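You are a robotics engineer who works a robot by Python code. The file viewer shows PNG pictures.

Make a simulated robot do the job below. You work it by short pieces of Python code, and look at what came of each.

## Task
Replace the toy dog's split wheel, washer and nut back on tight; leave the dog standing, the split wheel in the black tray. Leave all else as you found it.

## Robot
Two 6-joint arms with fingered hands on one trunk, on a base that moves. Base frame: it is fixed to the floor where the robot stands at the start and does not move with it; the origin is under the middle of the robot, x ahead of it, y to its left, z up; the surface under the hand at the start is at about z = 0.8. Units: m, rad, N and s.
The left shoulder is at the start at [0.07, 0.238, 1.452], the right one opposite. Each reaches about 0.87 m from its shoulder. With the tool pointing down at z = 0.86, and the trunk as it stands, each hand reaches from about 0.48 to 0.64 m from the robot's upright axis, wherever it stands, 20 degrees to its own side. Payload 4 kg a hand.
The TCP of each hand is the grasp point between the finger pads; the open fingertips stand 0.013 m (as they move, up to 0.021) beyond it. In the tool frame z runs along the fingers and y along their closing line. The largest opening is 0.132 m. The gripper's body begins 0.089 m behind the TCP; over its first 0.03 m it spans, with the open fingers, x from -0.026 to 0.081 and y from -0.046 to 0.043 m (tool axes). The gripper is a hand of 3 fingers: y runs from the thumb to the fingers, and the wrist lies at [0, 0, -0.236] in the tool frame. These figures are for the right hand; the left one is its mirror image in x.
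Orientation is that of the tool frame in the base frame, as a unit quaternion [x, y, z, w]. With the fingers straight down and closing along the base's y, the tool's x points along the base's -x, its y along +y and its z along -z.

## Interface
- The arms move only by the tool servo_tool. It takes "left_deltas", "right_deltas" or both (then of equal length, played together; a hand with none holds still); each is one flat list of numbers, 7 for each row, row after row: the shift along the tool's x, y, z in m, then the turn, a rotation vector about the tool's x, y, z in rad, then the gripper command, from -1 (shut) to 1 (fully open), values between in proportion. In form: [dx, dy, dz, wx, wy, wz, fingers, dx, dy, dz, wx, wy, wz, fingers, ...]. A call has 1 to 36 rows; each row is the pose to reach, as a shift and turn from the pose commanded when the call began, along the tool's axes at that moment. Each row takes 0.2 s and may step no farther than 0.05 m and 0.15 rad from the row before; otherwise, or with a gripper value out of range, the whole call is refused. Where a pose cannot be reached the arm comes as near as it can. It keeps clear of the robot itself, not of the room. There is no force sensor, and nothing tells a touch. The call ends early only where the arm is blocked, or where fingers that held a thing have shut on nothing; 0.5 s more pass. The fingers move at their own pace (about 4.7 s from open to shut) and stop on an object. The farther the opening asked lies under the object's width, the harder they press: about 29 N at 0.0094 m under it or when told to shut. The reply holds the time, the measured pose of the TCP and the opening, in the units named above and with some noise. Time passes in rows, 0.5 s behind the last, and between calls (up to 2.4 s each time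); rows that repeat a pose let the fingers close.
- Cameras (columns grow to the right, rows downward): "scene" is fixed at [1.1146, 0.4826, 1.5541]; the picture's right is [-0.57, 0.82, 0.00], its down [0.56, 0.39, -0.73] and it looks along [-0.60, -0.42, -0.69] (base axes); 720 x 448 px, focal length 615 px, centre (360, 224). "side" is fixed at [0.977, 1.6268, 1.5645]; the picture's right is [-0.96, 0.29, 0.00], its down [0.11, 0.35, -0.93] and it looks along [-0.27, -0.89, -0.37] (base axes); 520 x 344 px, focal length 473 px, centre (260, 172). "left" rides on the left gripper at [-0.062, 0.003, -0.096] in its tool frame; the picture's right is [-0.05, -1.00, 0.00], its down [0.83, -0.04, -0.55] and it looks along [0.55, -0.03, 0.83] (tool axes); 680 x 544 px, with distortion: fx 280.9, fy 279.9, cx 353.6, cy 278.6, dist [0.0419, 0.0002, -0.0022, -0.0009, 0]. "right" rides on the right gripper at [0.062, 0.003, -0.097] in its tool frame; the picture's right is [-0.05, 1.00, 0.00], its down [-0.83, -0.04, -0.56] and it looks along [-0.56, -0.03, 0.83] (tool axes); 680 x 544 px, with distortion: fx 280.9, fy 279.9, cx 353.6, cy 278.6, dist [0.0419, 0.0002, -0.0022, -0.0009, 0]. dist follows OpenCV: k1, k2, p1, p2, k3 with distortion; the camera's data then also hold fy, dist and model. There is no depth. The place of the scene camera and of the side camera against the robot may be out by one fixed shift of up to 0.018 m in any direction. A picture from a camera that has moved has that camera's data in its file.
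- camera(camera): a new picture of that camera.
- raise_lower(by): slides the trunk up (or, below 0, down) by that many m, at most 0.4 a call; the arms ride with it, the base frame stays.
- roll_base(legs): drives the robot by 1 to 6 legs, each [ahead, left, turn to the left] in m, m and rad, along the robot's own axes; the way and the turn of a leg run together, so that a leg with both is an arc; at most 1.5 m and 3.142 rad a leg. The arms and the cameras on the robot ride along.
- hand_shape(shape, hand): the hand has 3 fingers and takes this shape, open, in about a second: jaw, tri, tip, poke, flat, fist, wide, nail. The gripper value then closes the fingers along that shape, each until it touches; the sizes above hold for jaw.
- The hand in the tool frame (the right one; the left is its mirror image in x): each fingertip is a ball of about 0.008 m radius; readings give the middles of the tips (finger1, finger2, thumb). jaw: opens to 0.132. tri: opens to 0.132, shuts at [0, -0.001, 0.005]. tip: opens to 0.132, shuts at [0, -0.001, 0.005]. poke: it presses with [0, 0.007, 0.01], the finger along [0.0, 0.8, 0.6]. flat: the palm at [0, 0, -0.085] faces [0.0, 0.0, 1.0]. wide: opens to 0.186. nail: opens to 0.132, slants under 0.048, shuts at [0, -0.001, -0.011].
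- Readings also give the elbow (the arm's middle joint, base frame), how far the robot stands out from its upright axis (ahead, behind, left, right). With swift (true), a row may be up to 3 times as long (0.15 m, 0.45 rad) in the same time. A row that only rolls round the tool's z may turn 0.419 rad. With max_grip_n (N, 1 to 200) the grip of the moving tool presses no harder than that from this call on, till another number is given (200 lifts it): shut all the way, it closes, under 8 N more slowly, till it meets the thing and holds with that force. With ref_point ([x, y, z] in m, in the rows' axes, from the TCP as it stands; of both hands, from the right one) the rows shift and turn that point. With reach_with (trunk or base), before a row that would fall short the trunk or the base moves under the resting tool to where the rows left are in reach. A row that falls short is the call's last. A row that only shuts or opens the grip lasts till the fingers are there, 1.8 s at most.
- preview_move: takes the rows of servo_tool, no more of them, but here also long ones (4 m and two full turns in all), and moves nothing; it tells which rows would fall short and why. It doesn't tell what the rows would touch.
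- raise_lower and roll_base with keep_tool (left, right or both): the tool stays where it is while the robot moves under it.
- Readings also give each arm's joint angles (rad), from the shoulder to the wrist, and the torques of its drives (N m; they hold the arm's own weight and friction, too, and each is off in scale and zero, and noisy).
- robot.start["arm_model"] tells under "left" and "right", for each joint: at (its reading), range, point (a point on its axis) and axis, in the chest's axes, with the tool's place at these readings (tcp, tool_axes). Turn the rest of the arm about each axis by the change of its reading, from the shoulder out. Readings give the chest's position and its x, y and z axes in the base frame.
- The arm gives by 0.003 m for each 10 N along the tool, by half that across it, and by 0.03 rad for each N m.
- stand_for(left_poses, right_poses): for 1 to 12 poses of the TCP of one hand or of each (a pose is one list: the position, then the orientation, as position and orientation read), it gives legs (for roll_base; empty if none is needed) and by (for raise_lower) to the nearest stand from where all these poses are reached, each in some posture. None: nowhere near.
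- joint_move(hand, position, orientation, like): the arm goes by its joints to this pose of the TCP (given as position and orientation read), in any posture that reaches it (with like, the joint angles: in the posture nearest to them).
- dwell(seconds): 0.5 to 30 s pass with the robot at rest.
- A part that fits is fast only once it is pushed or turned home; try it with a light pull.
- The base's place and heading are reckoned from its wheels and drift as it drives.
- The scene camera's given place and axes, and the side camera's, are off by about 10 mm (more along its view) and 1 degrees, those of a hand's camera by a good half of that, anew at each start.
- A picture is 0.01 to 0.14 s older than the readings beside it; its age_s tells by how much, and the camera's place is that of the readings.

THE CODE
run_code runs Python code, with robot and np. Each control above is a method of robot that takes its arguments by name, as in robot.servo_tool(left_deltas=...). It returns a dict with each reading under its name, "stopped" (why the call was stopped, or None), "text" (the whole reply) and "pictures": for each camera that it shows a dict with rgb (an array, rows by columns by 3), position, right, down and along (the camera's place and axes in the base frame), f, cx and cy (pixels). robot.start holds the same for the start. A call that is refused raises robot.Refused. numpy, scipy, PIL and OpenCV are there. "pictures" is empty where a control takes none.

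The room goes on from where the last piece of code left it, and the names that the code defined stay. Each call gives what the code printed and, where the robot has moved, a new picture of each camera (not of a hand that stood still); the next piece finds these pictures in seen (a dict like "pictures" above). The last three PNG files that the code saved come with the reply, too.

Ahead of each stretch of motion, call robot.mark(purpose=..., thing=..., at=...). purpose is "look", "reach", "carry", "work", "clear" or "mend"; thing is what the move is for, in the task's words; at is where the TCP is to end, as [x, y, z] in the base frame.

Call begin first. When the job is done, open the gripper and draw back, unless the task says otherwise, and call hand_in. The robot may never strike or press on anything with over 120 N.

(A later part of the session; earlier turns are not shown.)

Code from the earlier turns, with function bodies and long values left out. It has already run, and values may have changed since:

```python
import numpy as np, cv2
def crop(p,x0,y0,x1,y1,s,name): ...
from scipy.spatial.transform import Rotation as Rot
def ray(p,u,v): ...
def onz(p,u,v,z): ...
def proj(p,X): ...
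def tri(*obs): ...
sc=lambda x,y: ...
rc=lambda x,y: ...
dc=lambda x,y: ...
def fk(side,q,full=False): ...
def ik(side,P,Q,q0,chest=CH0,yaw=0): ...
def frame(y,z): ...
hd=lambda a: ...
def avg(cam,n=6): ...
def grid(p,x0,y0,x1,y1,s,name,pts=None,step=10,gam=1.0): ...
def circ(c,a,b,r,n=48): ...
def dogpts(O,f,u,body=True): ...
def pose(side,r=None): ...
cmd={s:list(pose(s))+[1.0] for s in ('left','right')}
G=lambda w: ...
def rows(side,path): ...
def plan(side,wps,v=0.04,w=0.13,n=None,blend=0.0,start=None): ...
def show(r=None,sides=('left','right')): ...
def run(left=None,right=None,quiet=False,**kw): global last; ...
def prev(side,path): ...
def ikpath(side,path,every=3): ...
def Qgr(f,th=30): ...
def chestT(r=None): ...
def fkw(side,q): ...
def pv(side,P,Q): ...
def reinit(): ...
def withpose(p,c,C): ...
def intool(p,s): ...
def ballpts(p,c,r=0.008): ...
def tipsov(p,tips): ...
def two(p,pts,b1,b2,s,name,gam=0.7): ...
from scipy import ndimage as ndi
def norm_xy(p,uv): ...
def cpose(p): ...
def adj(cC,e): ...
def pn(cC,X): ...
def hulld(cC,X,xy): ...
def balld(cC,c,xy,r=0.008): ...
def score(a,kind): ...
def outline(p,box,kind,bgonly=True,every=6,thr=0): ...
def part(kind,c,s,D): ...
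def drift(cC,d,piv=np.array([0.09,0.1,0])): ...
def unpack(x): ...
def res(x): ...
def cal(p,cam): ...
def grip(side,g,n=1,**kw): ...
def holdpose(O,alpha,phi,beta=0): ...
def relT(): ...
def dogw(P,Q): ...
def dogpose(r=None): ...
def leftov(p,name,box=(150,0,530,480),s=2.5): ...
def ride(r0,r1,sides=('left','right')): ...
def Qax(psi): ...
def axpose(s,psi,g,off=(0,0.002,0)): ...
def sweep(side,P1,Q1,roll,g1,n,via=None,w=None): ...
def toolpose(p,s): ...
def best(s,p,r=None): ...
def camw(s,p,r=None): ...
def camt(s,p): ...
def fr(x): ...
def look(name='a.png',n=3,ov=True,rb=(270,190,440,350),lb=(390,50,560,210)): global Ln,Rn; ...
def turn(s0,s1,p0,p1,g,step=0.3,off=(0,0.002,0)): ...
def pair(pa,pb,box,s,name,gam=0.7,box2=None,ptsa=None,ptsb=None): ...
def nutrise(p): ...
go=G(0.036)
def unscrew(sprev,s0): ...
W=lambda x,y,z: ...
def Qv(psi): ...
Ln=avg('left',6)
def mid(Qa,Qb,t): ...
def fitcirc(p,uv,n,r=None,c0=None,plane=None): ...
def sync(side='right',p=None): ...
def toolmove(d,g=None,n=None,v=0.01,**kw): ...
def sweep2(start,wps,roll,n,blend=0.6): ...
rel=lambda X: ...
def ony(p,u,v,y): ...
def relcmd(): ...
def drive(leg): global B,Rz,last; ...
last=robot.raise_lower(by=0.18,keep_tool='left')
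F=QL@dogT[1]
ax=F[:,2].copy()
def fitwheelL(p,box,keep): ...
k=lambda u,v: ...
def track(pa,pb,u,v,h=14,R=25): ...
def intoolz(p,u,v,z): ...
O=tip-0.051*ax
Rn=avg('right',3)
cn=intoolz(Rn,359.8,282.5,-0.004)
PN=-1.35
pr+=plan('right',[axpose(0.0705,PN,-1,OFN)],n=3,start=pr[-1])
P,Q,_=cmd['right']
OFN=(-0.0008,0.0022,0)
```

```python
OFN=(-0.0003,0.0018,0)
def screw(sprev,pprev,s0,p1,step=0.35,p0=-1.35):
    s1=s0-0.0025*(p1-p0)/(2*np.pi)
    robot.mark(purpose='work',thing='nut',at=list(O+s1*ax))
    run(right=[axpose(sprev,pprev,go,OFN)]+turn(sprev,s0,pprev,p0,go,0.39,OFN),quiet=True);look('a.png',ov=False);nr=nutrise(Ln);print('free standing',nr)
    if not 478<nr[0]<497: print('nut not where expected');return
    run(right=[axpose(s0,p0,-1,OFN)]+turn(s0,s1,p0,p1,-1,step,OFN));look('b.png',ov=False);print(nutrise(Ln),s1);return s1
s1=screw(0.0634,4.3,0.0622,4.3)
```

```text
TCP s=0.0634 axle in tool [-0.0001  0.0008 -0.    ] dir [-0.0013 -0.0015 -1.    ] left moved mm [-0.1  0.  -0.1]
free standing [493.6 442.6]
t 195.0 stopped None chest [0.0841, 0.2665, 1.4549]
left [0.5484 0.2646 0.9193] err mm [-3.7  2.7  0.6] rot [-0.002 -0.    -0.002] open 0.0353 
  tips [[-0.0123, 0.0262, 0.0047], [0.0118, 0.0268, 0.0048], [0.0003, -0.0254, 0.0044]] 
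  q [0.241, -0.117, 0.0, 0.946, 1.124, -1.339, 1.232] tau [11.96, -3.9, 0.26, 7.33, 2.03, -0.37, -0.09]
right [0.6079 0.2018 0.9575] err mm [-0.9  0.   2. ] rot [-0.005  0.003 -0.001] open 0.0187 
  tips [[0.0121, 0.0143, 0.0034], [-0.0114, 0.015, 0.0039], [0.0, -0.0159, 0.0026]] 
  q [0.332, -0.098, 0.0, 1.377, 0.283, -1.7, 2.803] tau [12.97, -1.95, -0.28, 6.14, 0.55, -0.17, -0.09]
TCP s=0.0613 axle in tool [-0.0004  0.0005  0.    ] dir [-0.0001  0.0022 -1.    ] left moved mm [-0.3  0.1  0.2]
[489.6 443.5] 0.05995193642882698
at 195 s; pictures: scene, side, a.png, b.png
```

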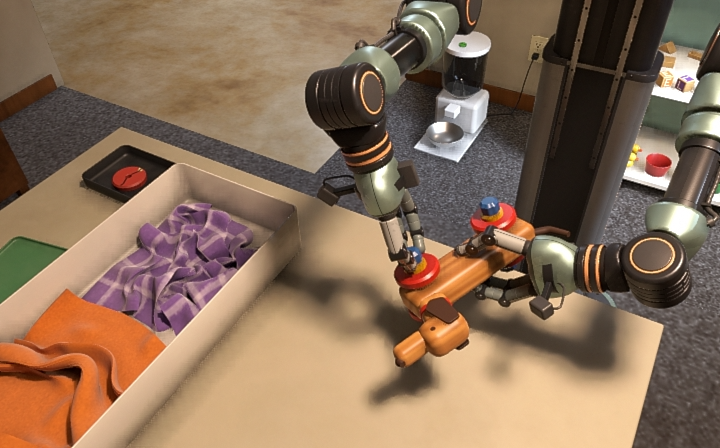

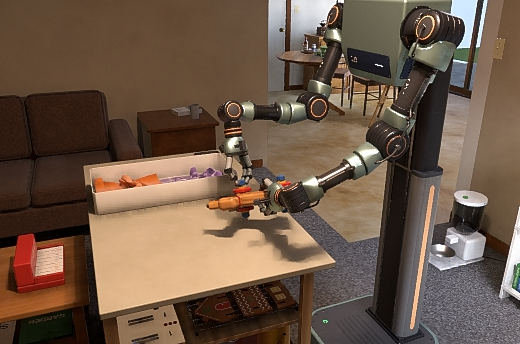

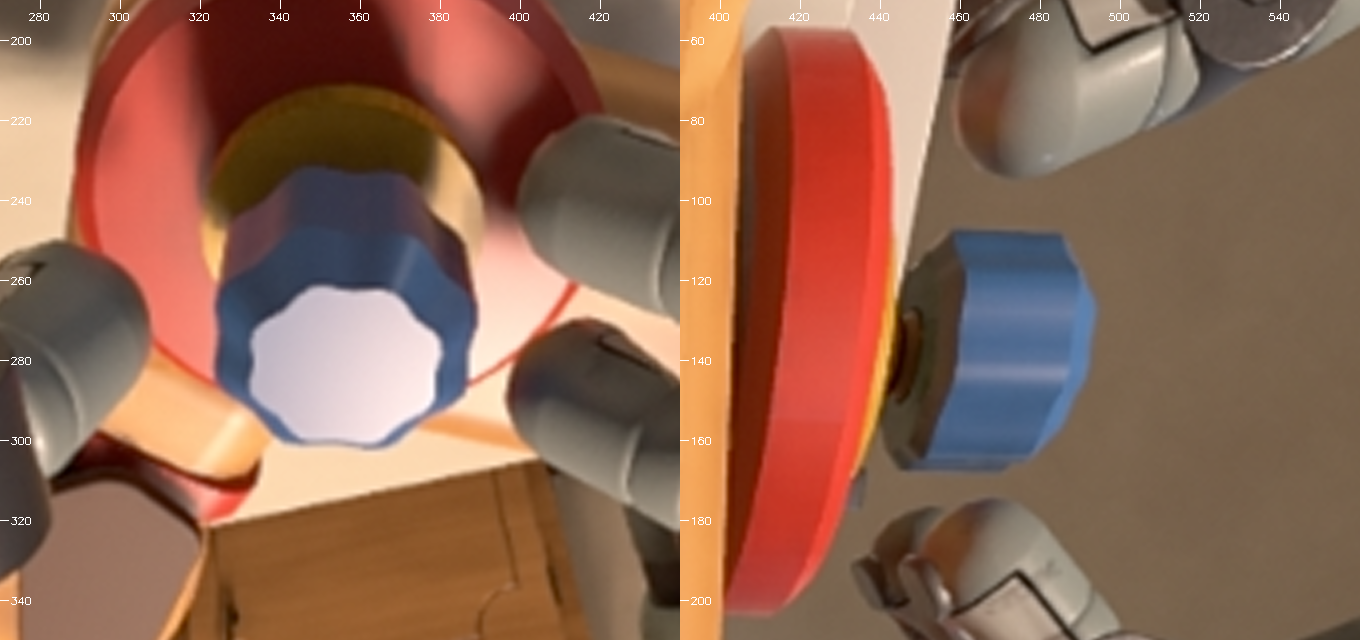

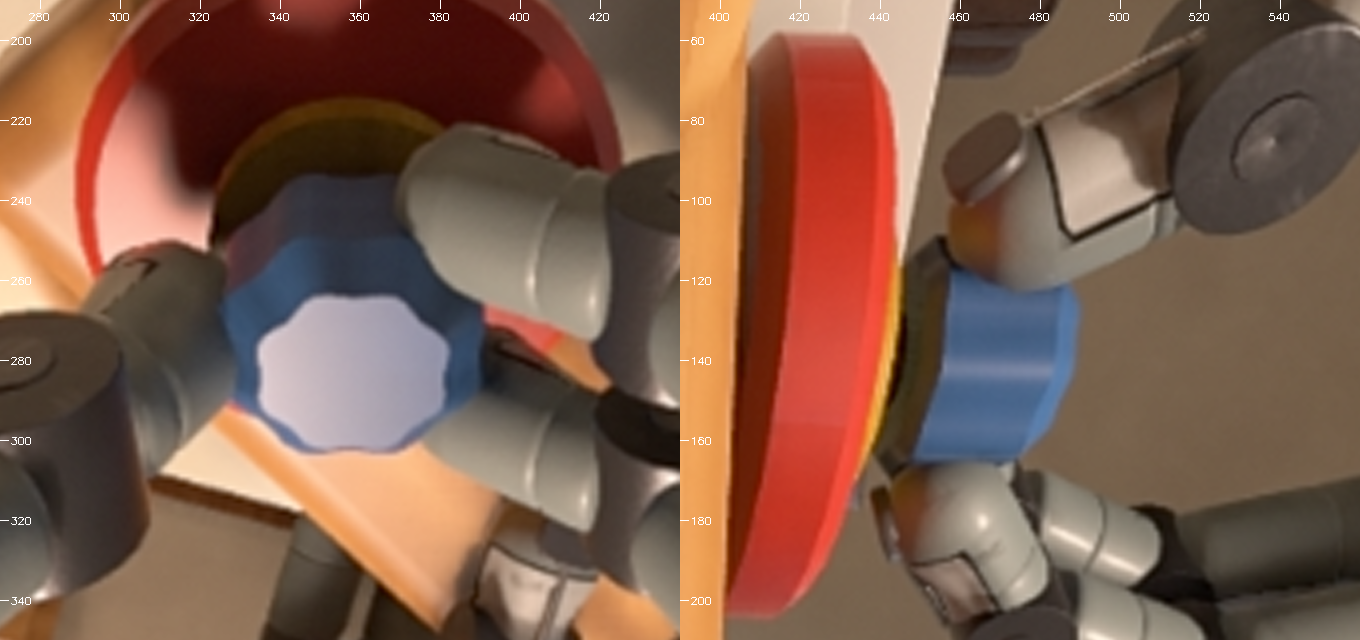

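```python
OFN=(-0.0003,0.0012,0)
s1=screw(s1,4.3,0.0597,4.3)
```

```text
TCP s=0.0591 axle in tool [ 0.0006  0.0004 -0.    ] dir [-0.0064 -0.0021 -1.    ] left moved mm [-0.  -0.1 -0.1]
free standing [488.7 442.6]
t 204.9 stopped None chest [0.0842, 0.2663, 1.4549]
left [0.5511 0.2632 0.9204] err mm [-1.   1.3  1.7] rot [-0.002 -0.    -0.002] open 0.0352 
  tips [[-0.0123, 0.0262, 0.0047], [0.0118, 0.0268, 0.0048], [0.0003, -0.0254, 0.0044]] 
  q [0.243, -0.119, 0.0, 0.946, 1.122, -1.337, 1.232] tau [11.04, -2.6, 0.26, 6.44, 1.5, -0.72, -0.06]
right [0.6081 0.2021 0.9512] err mm [-0.1 -0.3 -1.9] rot [-0.003  0.002 -0.001] open 0.0171 
  tips [[0.0116, 0.0146, 0.0044], [-0.0112, 0.0142, 0.0039], [-0.0009, -0.0166, 0.0023]] 
  q [0.33, -0.101, 0.0, 1.365, 0.281, -1.688, 2.798] tau [14.29, 0.03, 0.04, 6.74, 0.19, 0.17, -0.08]
TCP s=0.0544 axle in tool [ 0.0004 -0.0004 -0.    ] dir [-0.0022  0.002  -1.    ] left moved mm [ 1.4 -0.2  1.8]
[484.3 443. ] 0.05745193642882698
at 205 s; pictures: scene, right, side, a.png, b.png
```

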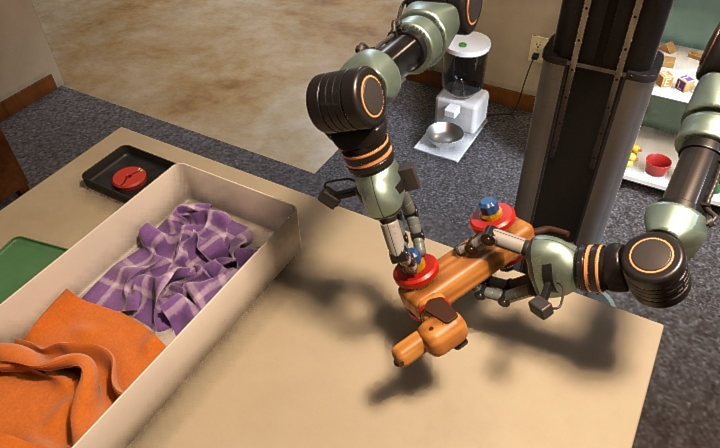

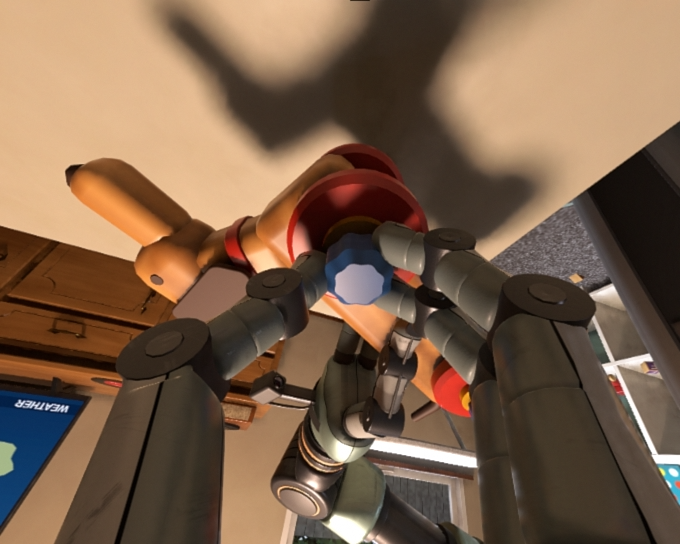

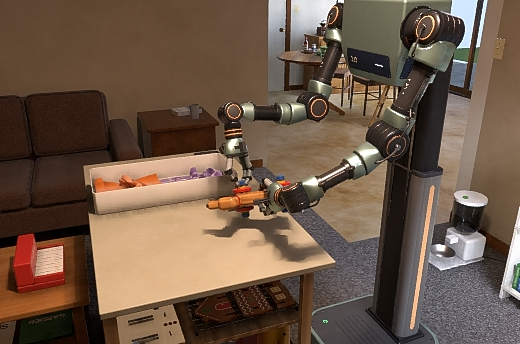

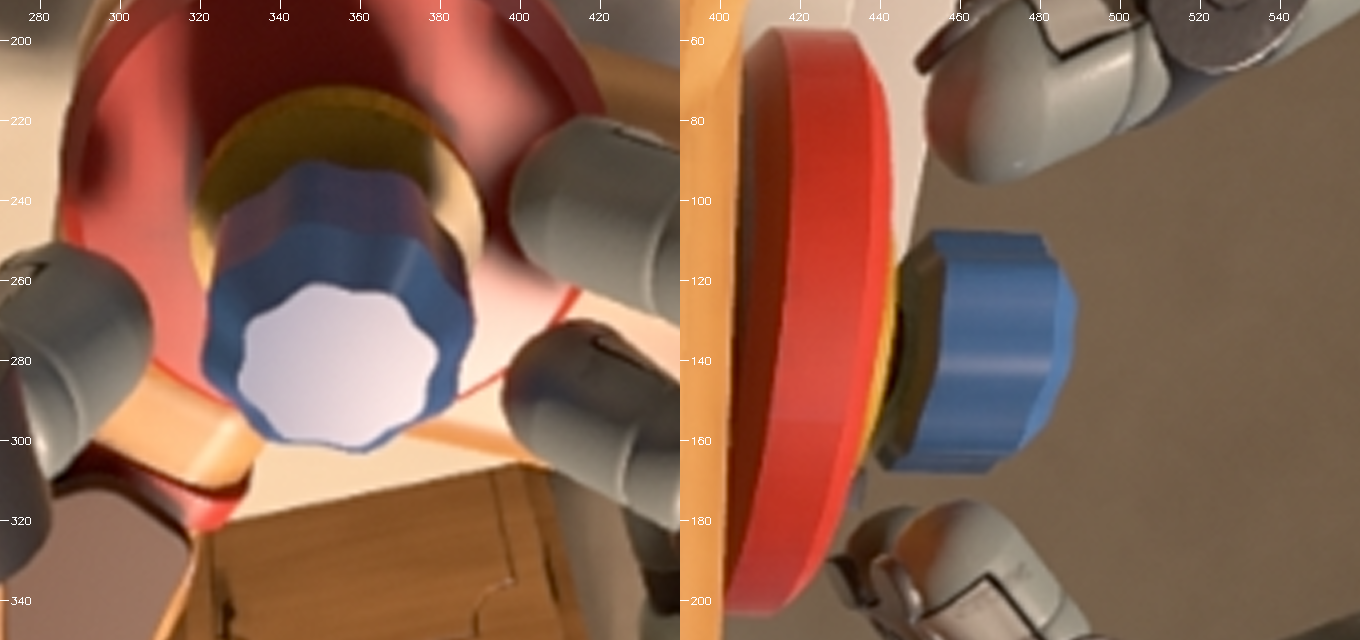

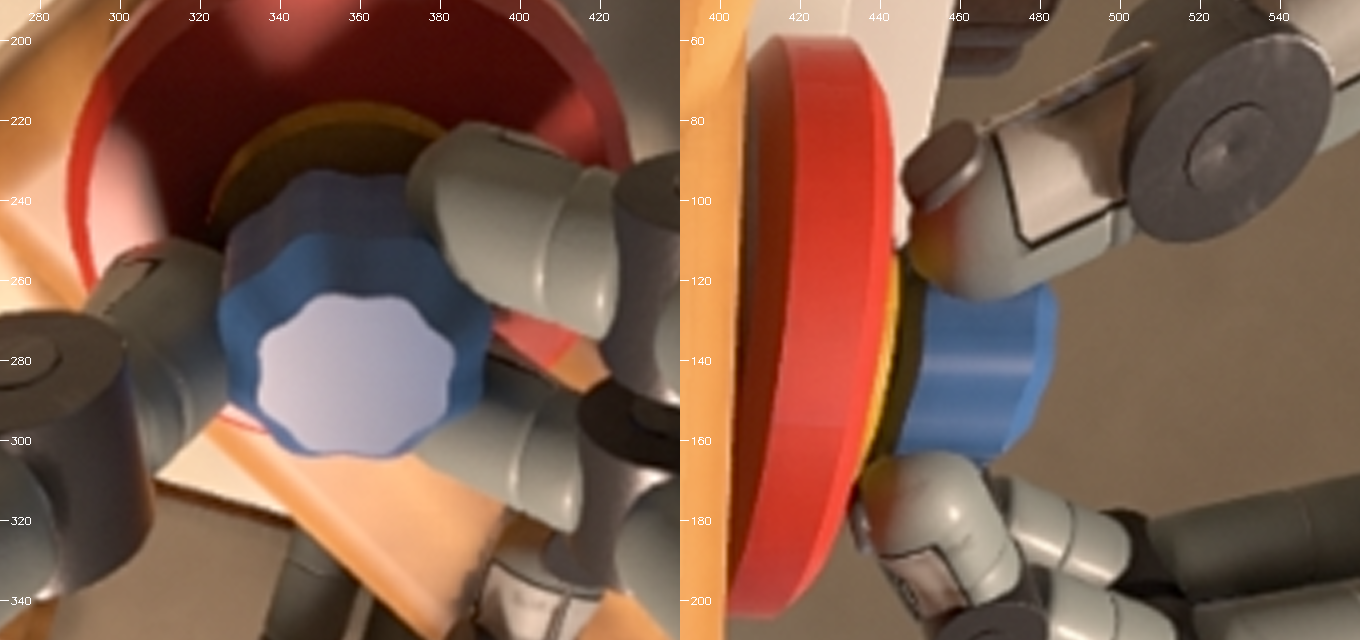

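```python
def nutphase(p,z=-0.005):
    pt=camt('right',p);Y=ndi.gaussian_filter(np.log(np.asarray(p['rgb'],float).sum(2)+20),0.6);th=np.linspace(0,2*np.pi,128,endpoint=False);c0=onz(pt,358,282,z)
    def sc_(x):
        r=x[2]*(1+0.035*np.cos(8*(th-x[3])));o=[]
        for dr in (-0.0004,0.0004):
            uv=proj(pt,np.c_[x[0]+(r+dr)*np.cos(th),x[1]+(r+dr)*np.sin(th),np.full(128,z)]);o.append(ndi.map_coordinates(Y,[uv[:,1],uv[:,0]],order=1))
        return -np.sqrt(np.abs(o[0]-o[1])).mean()
    from scipy.optimize import minimize
    st=sorted(([c0[0]+a,c0[1]+b,0.0089,ph] for a in np.arange(-.002,.0021,.0007) for b in np.arange(-.002,.0021,.0007) for ph in (0,.26,.52)),key=sc_)[:4]
    k=np.array([1e-3,1e-3,1e-3,.3]);bs=min((minimize(lambda y:sc_(y*k),np.array(s)/k,method='Nelder-Mead',options=dict(initial_simplex=np.array(s)/k+np.vstack([np.zeros(4),0.3*np.eye(4)]))) for s in st),key=lambda r:r.fun)
    x=bs.x*k;return x[:3],round(float(np.degrees(x[3])%45),1)
print(nutphase(Rn))
O=O+F@np.array([0.0007,0,0.0007])
robot.mark(purpose='work',thing='nut',at=list(O+0.058*ax))
run(right=[axpose(s1,4.3,go,OFN)]+turn(s1,0.0585,4.3,0.5,go,0.39,OFN),quiet=True);look('a.png',ov=False);print(nutrise(Ln),nutphase(Rn))
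run(right=[axpose(0.0585,0.5,-1,OFN)]);Rg=avg('right',3);print(nutphase(Rg))
run(right=turn(0.0585,0.058,0.5,1.9,-1,0.25,OFN));look('b.png',ov=False);print(nutrise(Ln),nutphase(Rn))
```

```text
(array([-0.0009,  0.0022,  0.0096]), 29.2)
TCP s=0.0574 axle in tool [-0.0007  0.0007  0.    ] dir [-0.0028  0.0037 -1.    ] left moved mm [0.5 0.1 0.6]
[518.  442.6] (array([0.0004, 0.0003, 0.0092]), 11.3)
t 209.4 stopped None chest [0.0841, 0.2664, 1.4549]
left [0.5511 0.2637 0.9205] err mm [-1.   1.8  1.8] rot [-0.002  0.002  0.002] open 0.0353 
  tips [[-0.0123, 0.0262, 0.0047], [0.0118, 0.0268, 0.0048], [0.0003, -0.0254, 0.0044]] 
  q [0.243, -0.117, 0.0, 0.946, 1.124, -1.337, 1.236] tau [11.96, -3.54, 0.24, 6.65, 1.94, -0.63, -0.17]
right [0.6066 0.1997 0.9536] err mm [-0.3 -0.6 -0.6] rot [-0.     0.002 -0.005] open 0.0178 
  tips [[0.0119, 0.0144, 0.0047], [-0.0123, 0.0152, 0.0055], [0.0001, -0.0166, 0.0034]] 
  q [0.325, -0.096, 0.0, 1.381, 0.29, -1.695, -0.998] tau [13.12, -1.03, 0.23, 6.31, 0.41, 0.03, -0.12]
(array([-0.0003,  0.0017,  0.0092]), 13.9)
t 211.7 stopped None chest [0.0841, 0.2664, 1.4549]
left [0.5511 0.2635 0.9206] err mm [-1.   1.6  1.9] rot [-0.002  0.002  0.002] open 0.0347 
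  tips [[-0.0123, 0.0262, 0.0047], [0.0118, 0.0268, 0.0048], [0.0003, -0.0254, 0.0044]] 
  q [0.243, -0.117, 0.0, 0.946, 1.122, -1.337, 1.236] tau [11.15, -3.16, 0.22, 6.36, 1.52, -0.72, -0.16]
right [0.6066 0.2024 0.9531] err mm [ 0.   0.5 -1.2] rot [ 0.004 -0.004  0.003] open 0.0175 
  tips [[0.0118, 0.0142, 0.0052], [-0.0115, 0.0144, 0.0042], [0.0001, -0.0166, 0.0034]] 
  q [0.323, -0.098, 0.0, 1.381, 0.29, -1.693, 0.394] tau [14.63, -0.17, 0.03, 6.46, 0.19, 0.28, -0.17]
TCP s=0.0560 axle in tool [-0.0005  0.0017  0.    ] dir [ 0.0083  0.0027 -1.    ] left moved mm [0.6 0.1 1. ]
[484.1 443.2] (array([-0.0006,  0.0012,  0.0094]), 14.4)
at 212 s; pictures: scene, right, side, a.png, b.png
```

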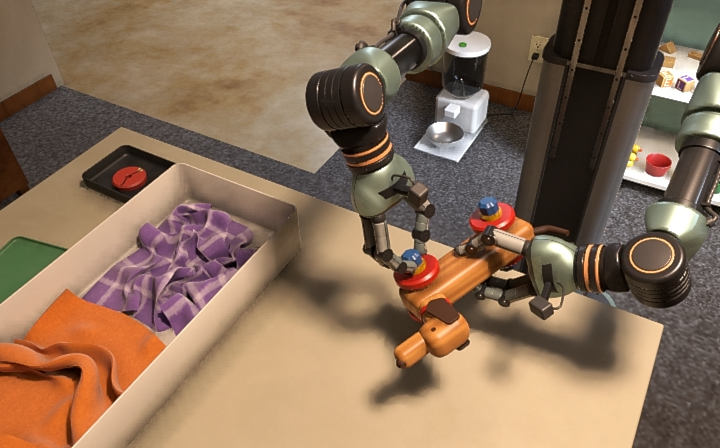

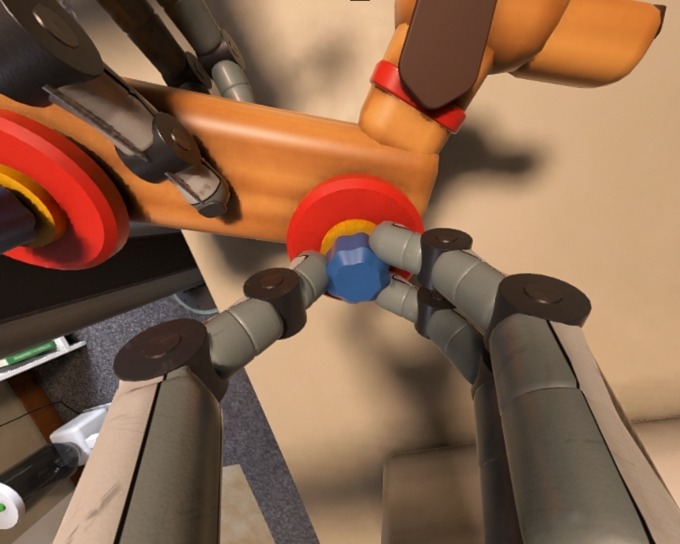

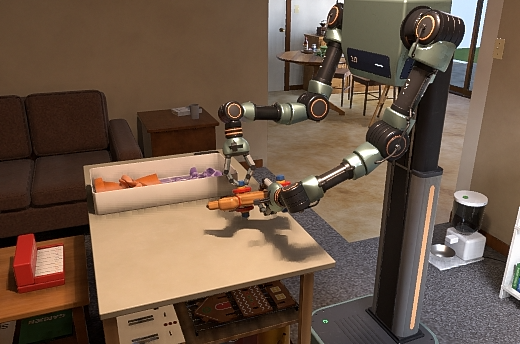

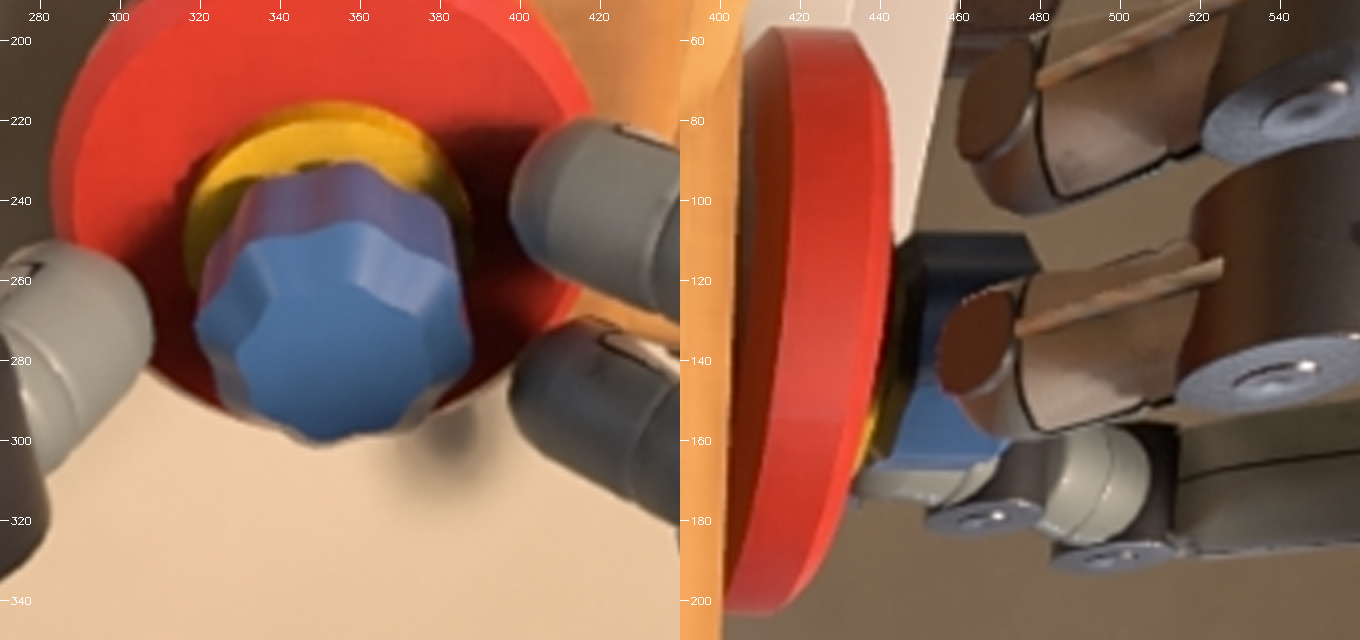

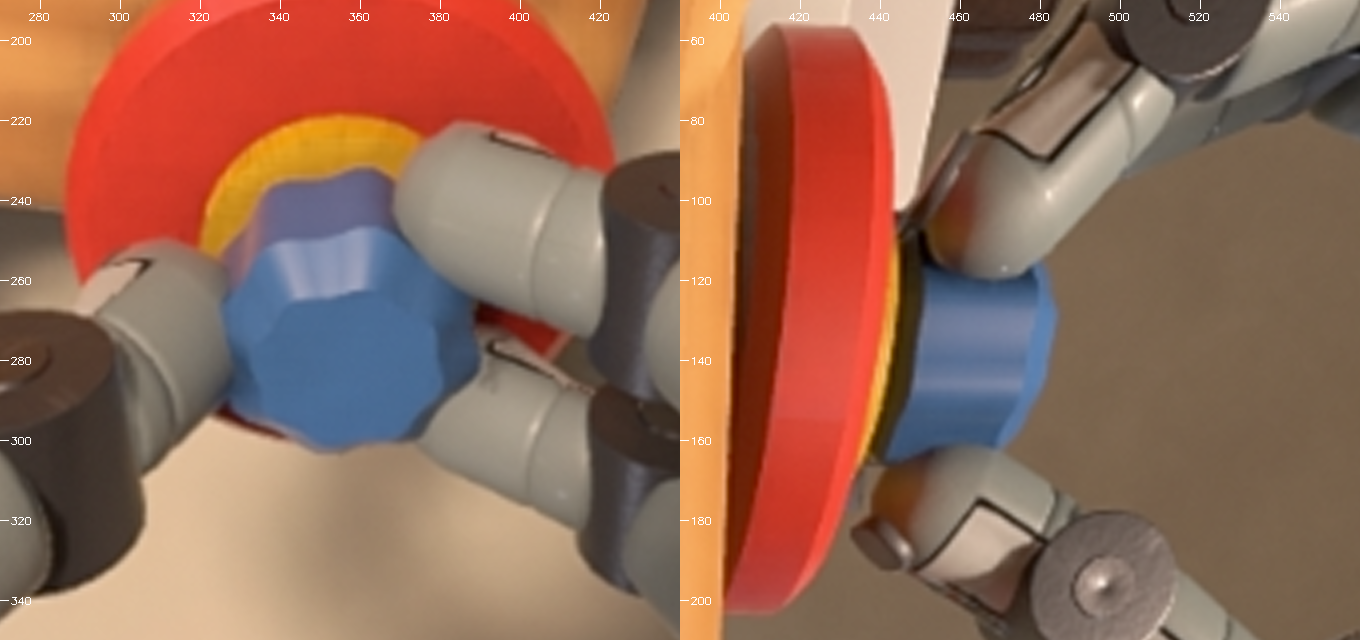

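```python
robot.mark(purpose='work',thing='nut',at=list(O+0.057*ax))
psi,s_=1.9,0.058;ph0=14.4
for k in range(3):
    s2=s_-(0.0009 if k==0 else 0.0002)
    run(right=[axpose((s_+s2)/2,psi+0.225,-1,OFN),axpose(s2,psi+0.45,-1,OFN)],quiet=True);psi+=0.45;s_=s2
    look('b.png',ov=False);c,ph=nutphase(Rn);print(round(psi,2),nutrise(Ln),ph,last['right_joint torques'],last['left_joint torques'],last['right_joint angles'][6],last['right_fingertips'])
    if abs((ph-ph0+22.5)%45-22.5)>4 or abs(last['right_joint torques'][6]+0.12)>0.12: break
```

```text
TCP s=0.0565 axle in tool [-0.0006  0.0014  0.    ] dir [ 0.005   0.0029 -1.    ] left moved mm [0.8 0.2 1. ]
2.35 [482.2 444.7] 12.8 [14.2, -1.49, -0.09, 6.91, 0.1, 0.43, -0.01] [10.53, -3.03, 0.26, 6.42, 1.56, -0.93, -0.19] 0.85 [[0.0118, 0.0142, 0.0052], [-0.0116, 0.0138, 0.0039], [0.0001, -0.0166, 0.0034]]
TCP s=0.0569 axle in tool [0.0004 0.0001 0.    ] dir [ 0.0003  0.0036 -1.    ] left moved mm [ 0.6 -0.4  0.1]
2.8 [480.4 441.5] 11.8 [14.52, -1.73, 0.01, 7.37, 0.23, 0.61, 0.11] [10.75, -3.41, 0.25, 5.95, 1.4, -1.14, -0.22] 1.299 [[0.0118, 0.0142, 0.0052], [-0.0122, 0.0155, 0.004], [0.0001, -0.0166, 0.0034]]
at 213 s; pictures: scene, right, side, b.png
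```

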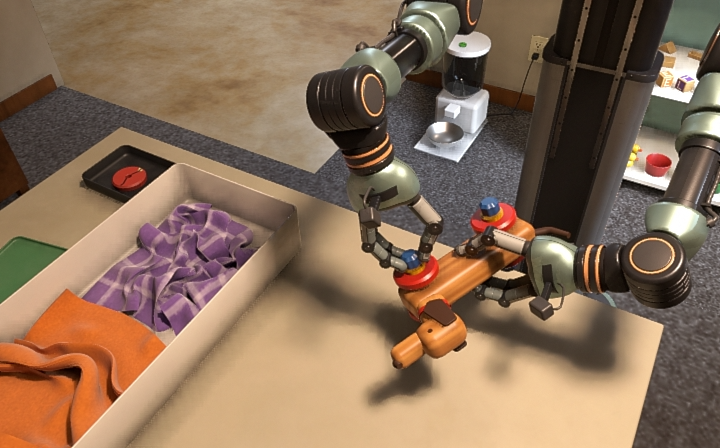

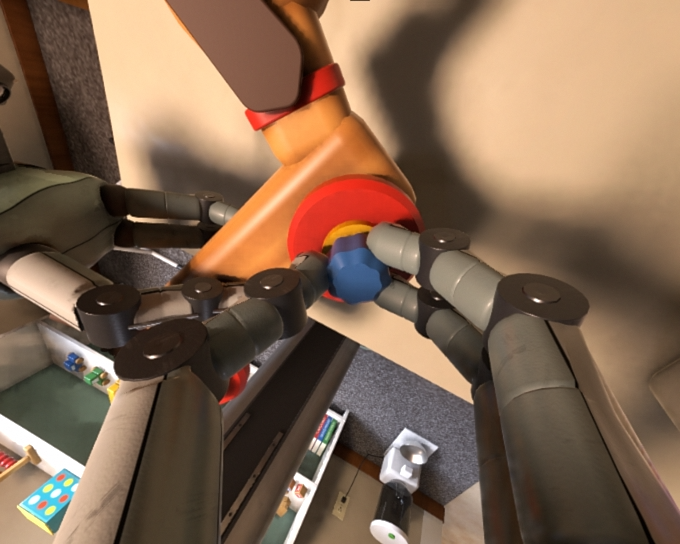

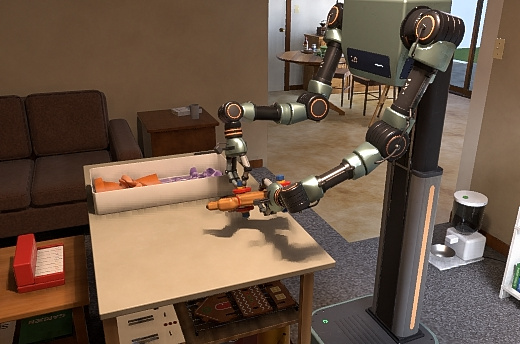

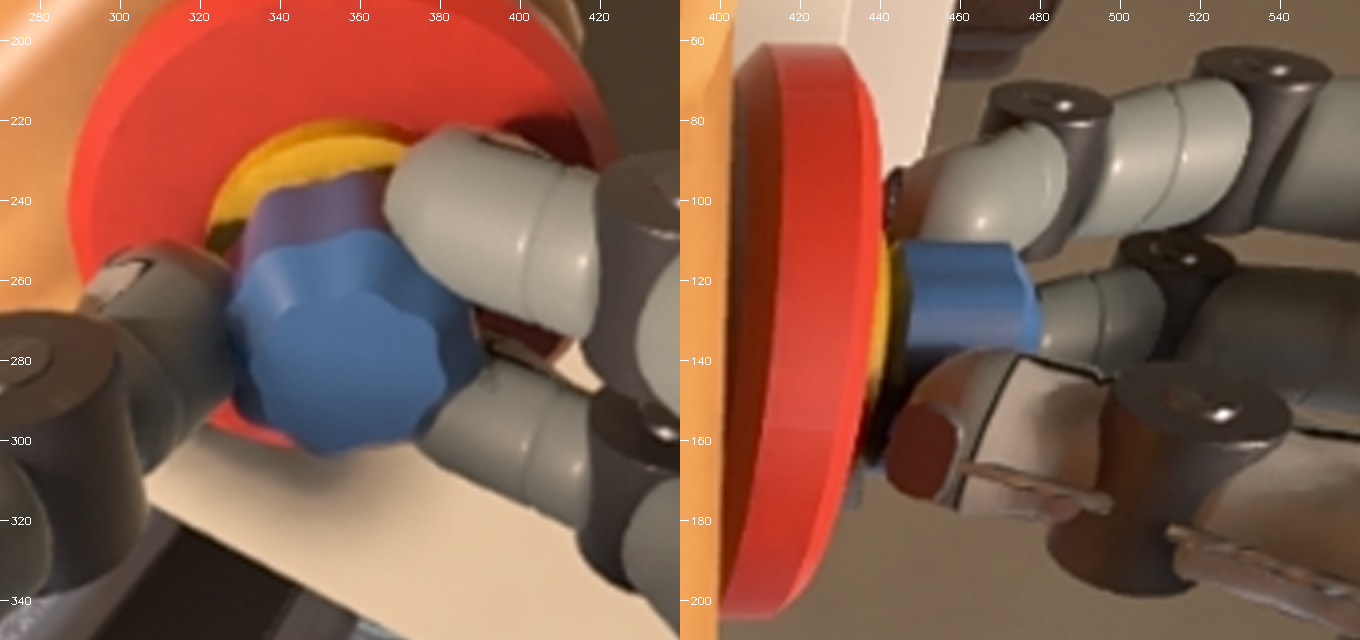

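```python
def snug(d):
    global psi
    run(right=[axpose(s_,psi+d/2,-1,OFN),axpose(s_,psi+d,-1,OFN)],quiet=True);psi+=d
    look('b.png',ov=False);c,ph=nutphase(Rn);print(round(psi,2),nutrise(Ln),c,ph,last['right_joint torques'],last['left_joint torques'],last['right_joint angles'][6],last['right_fingertips'],last['left_opening'])
snug(0.26);leftov(Ln,'a.png')
```

```text
TCP s=0.0575 axle in tool [-0.0012  0.0012  0.    ] dir [-0.001   0.0053 -1.    ] left moved mm [-0.3 -0.4 -0. ]
3.06 [503.3 443.6] [-0.0012  0.0003  0.0093] 33.8 [13.68, -2.36, 0.03, 6.04, 0.58, -0.29, -0.05] [11.86, -3.66, 0.23, 7.32, 2.02, -0.34, -0.12] 1.553 [[0.0116, 0.0083, 0.0038], [-0.0111, 0.0175, 0.0056], [0.0, -0.016, 0.003]] 0.0346
at 214 s; pictures: scene, right, side, b.png, a.png
```

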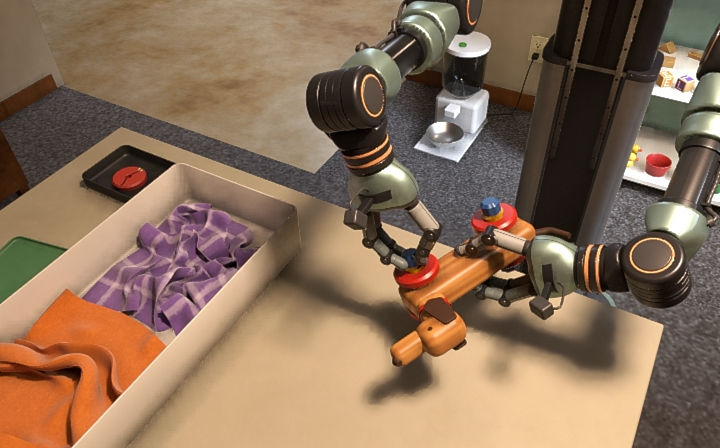

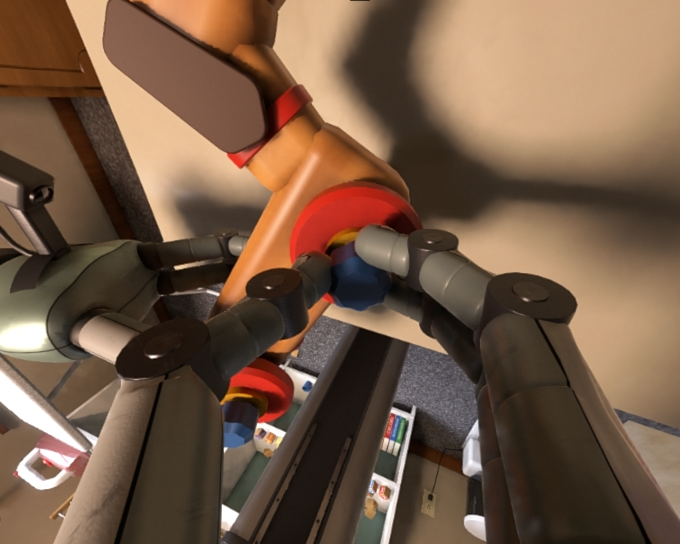

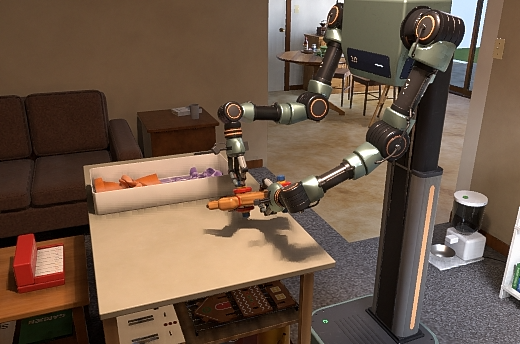

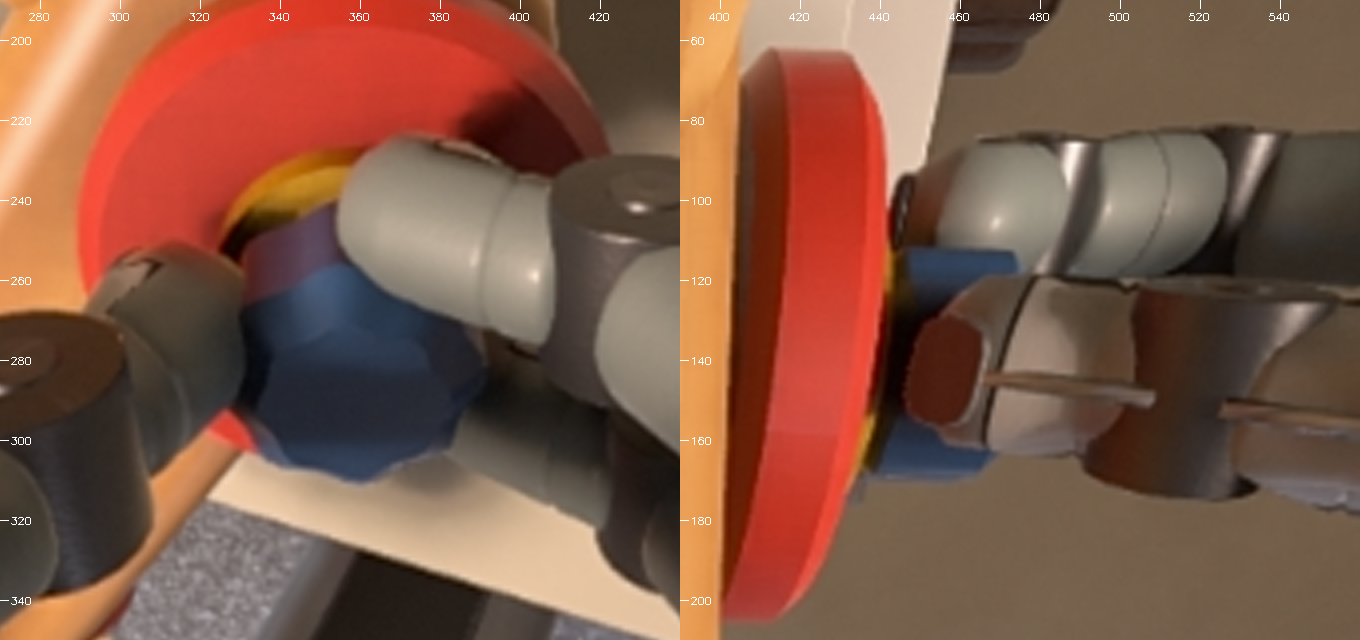

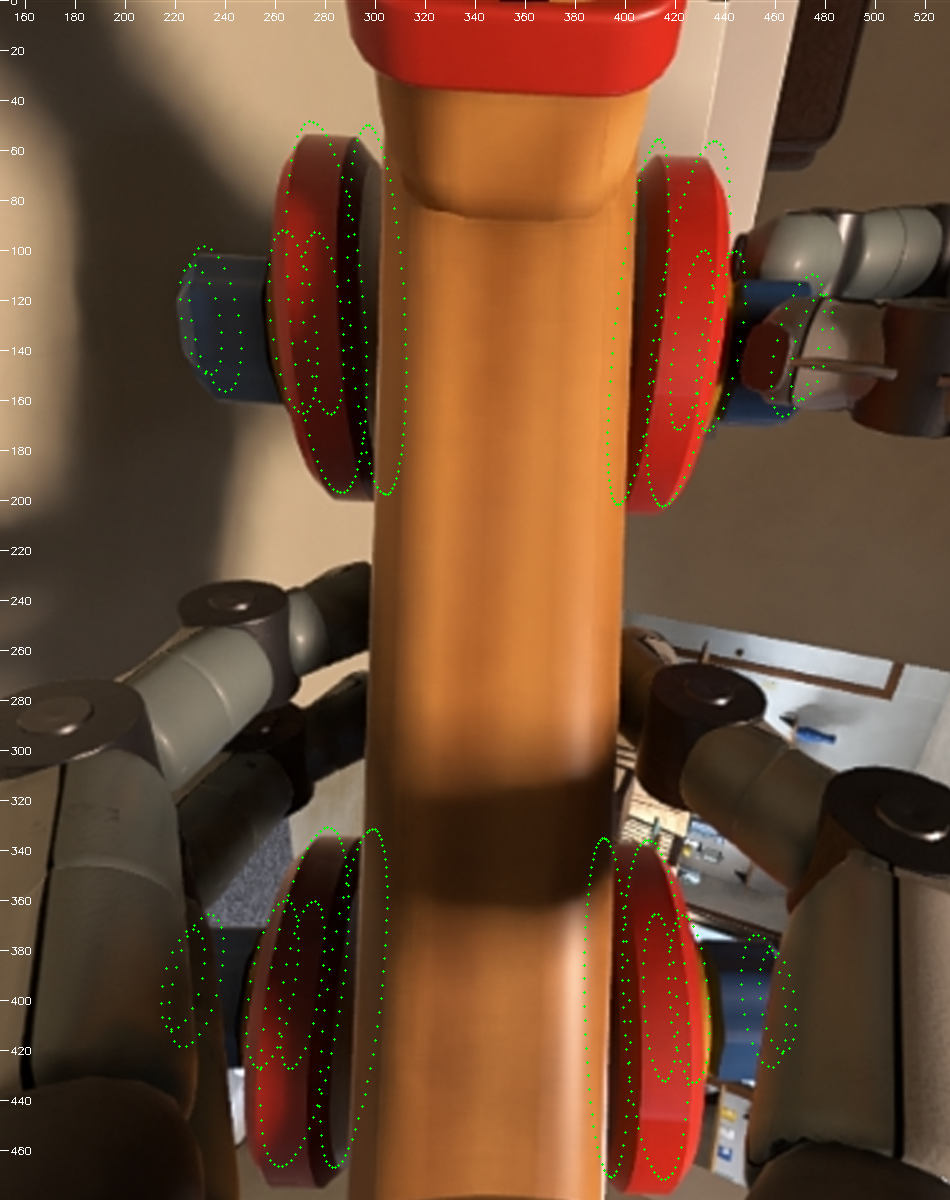

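```python
robot.mark(purpose='work',thing='nut',at=list(O+0.057*ax))
grip('right',G(0.034));look('a.png',n=6,ov=False);print(nutphase(Rn));Rt0=Rn;rt0=last;grid(Rn,310,220,410,320,9,'b.png',gam=0.5)
```

```text
t 215.5 stopped None chest [0.0841, 0.2664, 1.4549]
left [0.5506 0.2643 0.9194] err mm [-1.5  2.4  0.7] rot [-0.     0.001 -0.   ] open 0.0346 
  tips [[-0.0123, 0.0262, 0.0047], [0.0118, 0.0268, 0.0048], [0.0003, -0.0254, 0.0044]] 
  q [0.241, -0.117, 0.0, 0.948, 1.122, -1.337, 1.236] tau [11.82, -4.24, 0.23, 7.29, 1.98, -0.58, -0.13]
right [0.6084 0.2026 0.9542] err mm [ 0.7 -0.4  0.8] rot [-0.005 -0.003  0.002] open 0.0344 
  tips [[0.0123, 0.0257, 0.0053], [-0.0123, 0.0249, 0.0046], [-0.0005, -0.0262, 0.0042]] 
  q [0.332, -0.101, 0.0, 1.368, 0.281, -1.689, 1.555] tau [13.08, -1.48, 0.18, 6.31, 0.28, -0.05, -0.14]
TCP s=0.0580 axle in tool [-0.0002  0.0011  0.    ] dir [ 0.0002  0.004  -1.    ] left moved mm [ 0.2  0.3 -0.5]
(array([-0.0014,  0.0009,  0.0092]), 40.1)
at 216 s; pictures: scene, right, side, a.png, b.png
```

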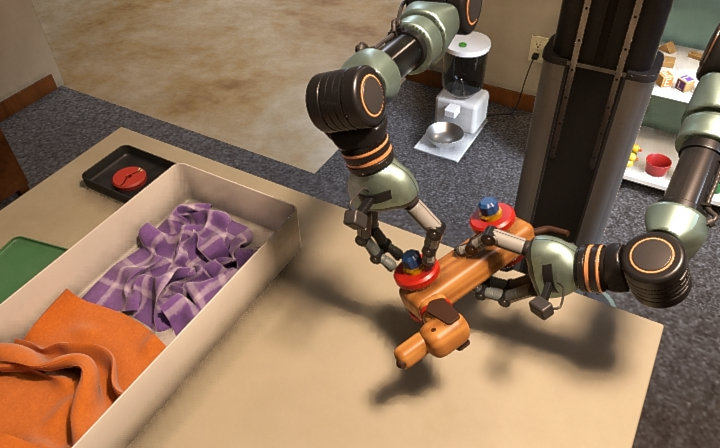

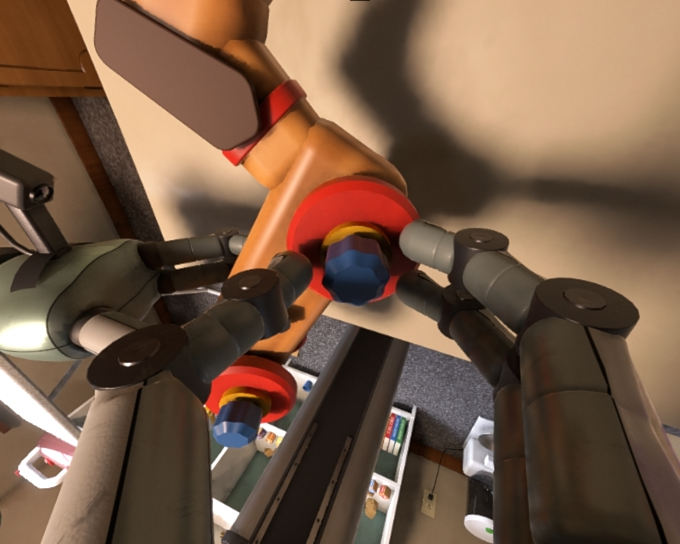

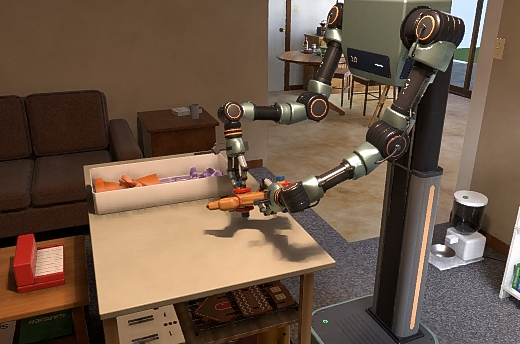

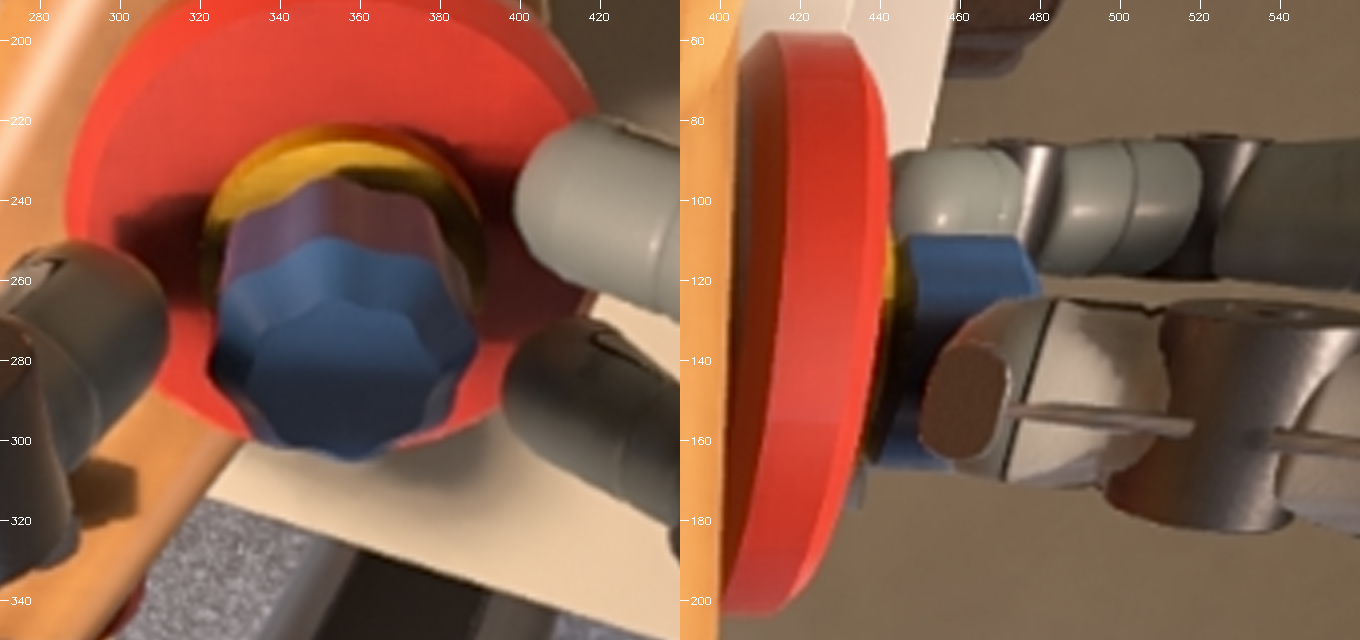

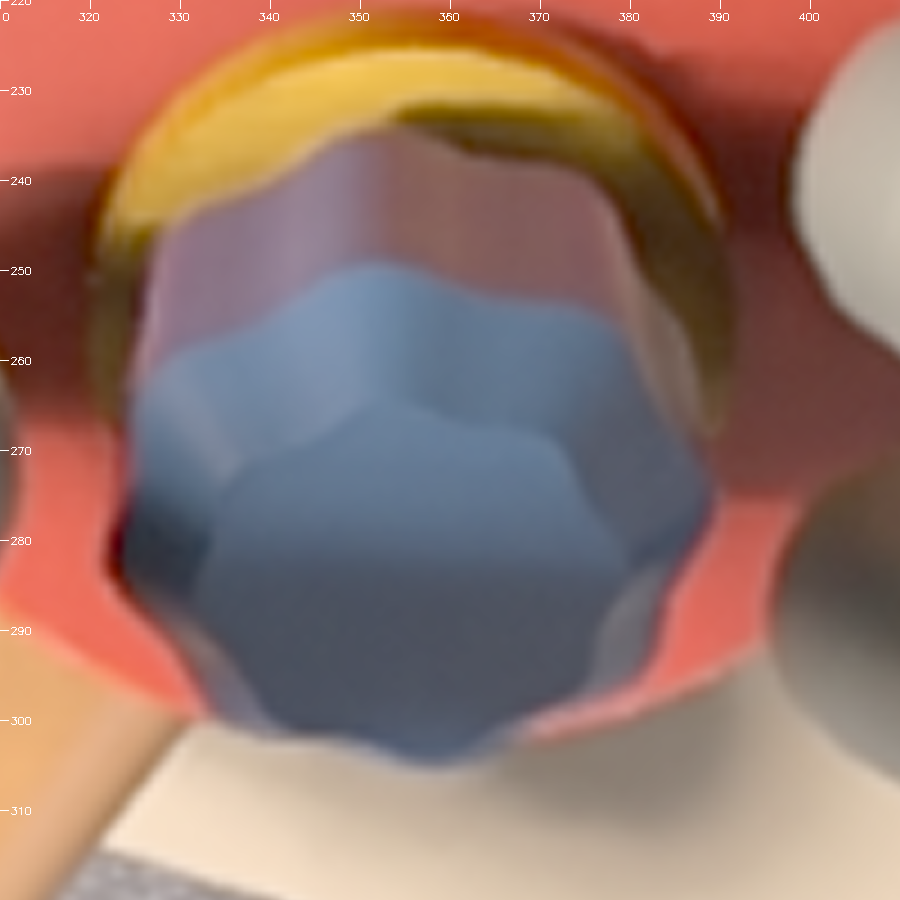

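```python
P,Q,_=cmd['right'];axp=P+Q@np.array([-0.0024,0.001,0.0008]);of=np.array([0.0012,0.0016,0])
def about(d,g):
    Qn_=Q@Rot.from_rotvec([0,0,d]).as_matrix();return axp-Qn_@of,Qn_,g
run(right=[about(0,G(0.034)),about(0,-1)]);look('a.png',ov=False);print(nutphase(Rn))
run(right=[about(d,-1) for d in (0.08,0.18,0.26)]);look('b.png',ov=False);print(nutphase(Rn))
```

```text
t 217.2 stopped None chest [0.0842, 0.2664, 1.4549]
left [0.5517 0.2633 0.9202] err mm [-0.4  1.4  1.5] rot [-0.002  0.002  0.002] open 0.0345 
  tips [[-0.0123, 0.0262, 0.0047], [0.0118, 0.0268, 0.0048], [0.0003, -0.0254, 0.0044]] 
  q [0.243, -0.119, 0.0, 0.946, 1.121, -1.335, 1.237] tau [11.31, -3.18, 0.23, 6.17, 1.54, -1.02, -0.16]
right [0.6033 0.2026 0.9528] err mm [-0.7 -0.6 -0. ] rot [-0.003  0.001  0.005] open 0.017 
  tips [[0.0125, 0.0183, 0.0047], [-0.0122, 0.0113, 0.003], [-0.0005, -0.0149, 0.0032]] 
  q [0.318, -0.105, 0.0, 1.386, 0.276, -1.695, 1.553] tau [13.92, -1.34, 0.12, 7.14, 0.05, 0.47, -0.1]
TCP s=0.0560 axle in tool [0.0052 0.0012 0.    ] dir [ 0.001   0.0025 -1.    ] left moved mm [1.2 0.3 0.5]
(array([0.0032, 0.0021, 0.0103]), 1.6)
t 218.5 stopped None chest [0.084, 0.2662, 1.4549]
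left [0.5511 0.2625 0.9189] err mm [-1.   0.6  0.2] rot [-0.     0.001 -0.003] open 0.0346 
  tips [[-0.0123, 0.0262, 0.0047], [0.0118, 0.0268, 0.0048], [0.0003, -0.0254, 0.0044]] 
  q [0.244, -0.117, 0.0, 0.944, 1.121, -1.339, 1.236] tau [10.7, -3.37, 0.22, 6.6, 1.76, -0.85, -0.17]
right [0.6051 0.2017 0.9536] err mm [ 0.7 -1.8  0.6] rot [-0.     0.     0.006] open 0.0164 
  tips [[0.0121, 0.0172, 0.0051], [-0.0117, 0.0134, 0.0045], [-0.0005, -0.0149, 0.0032]] 
  q [0.319, -0.103, 0.0, 1.382, 0.281, -1.693, 1.815] tau [14.38, -1.9, 0.27, 6.68, 0.22, 0.35, 0.0]
TCP s=0.0563 axle in tool [ 0.0034  0.001  -0.    ] dir [-0.002   0.0009 -1.    ] left moved mm [ 0.9 -0.4  0.5]
(array([0.0015, 0.0033, 0.0094]), 27.2)
at 218 s; pictures: scene, right, side, a.png, b.png
```

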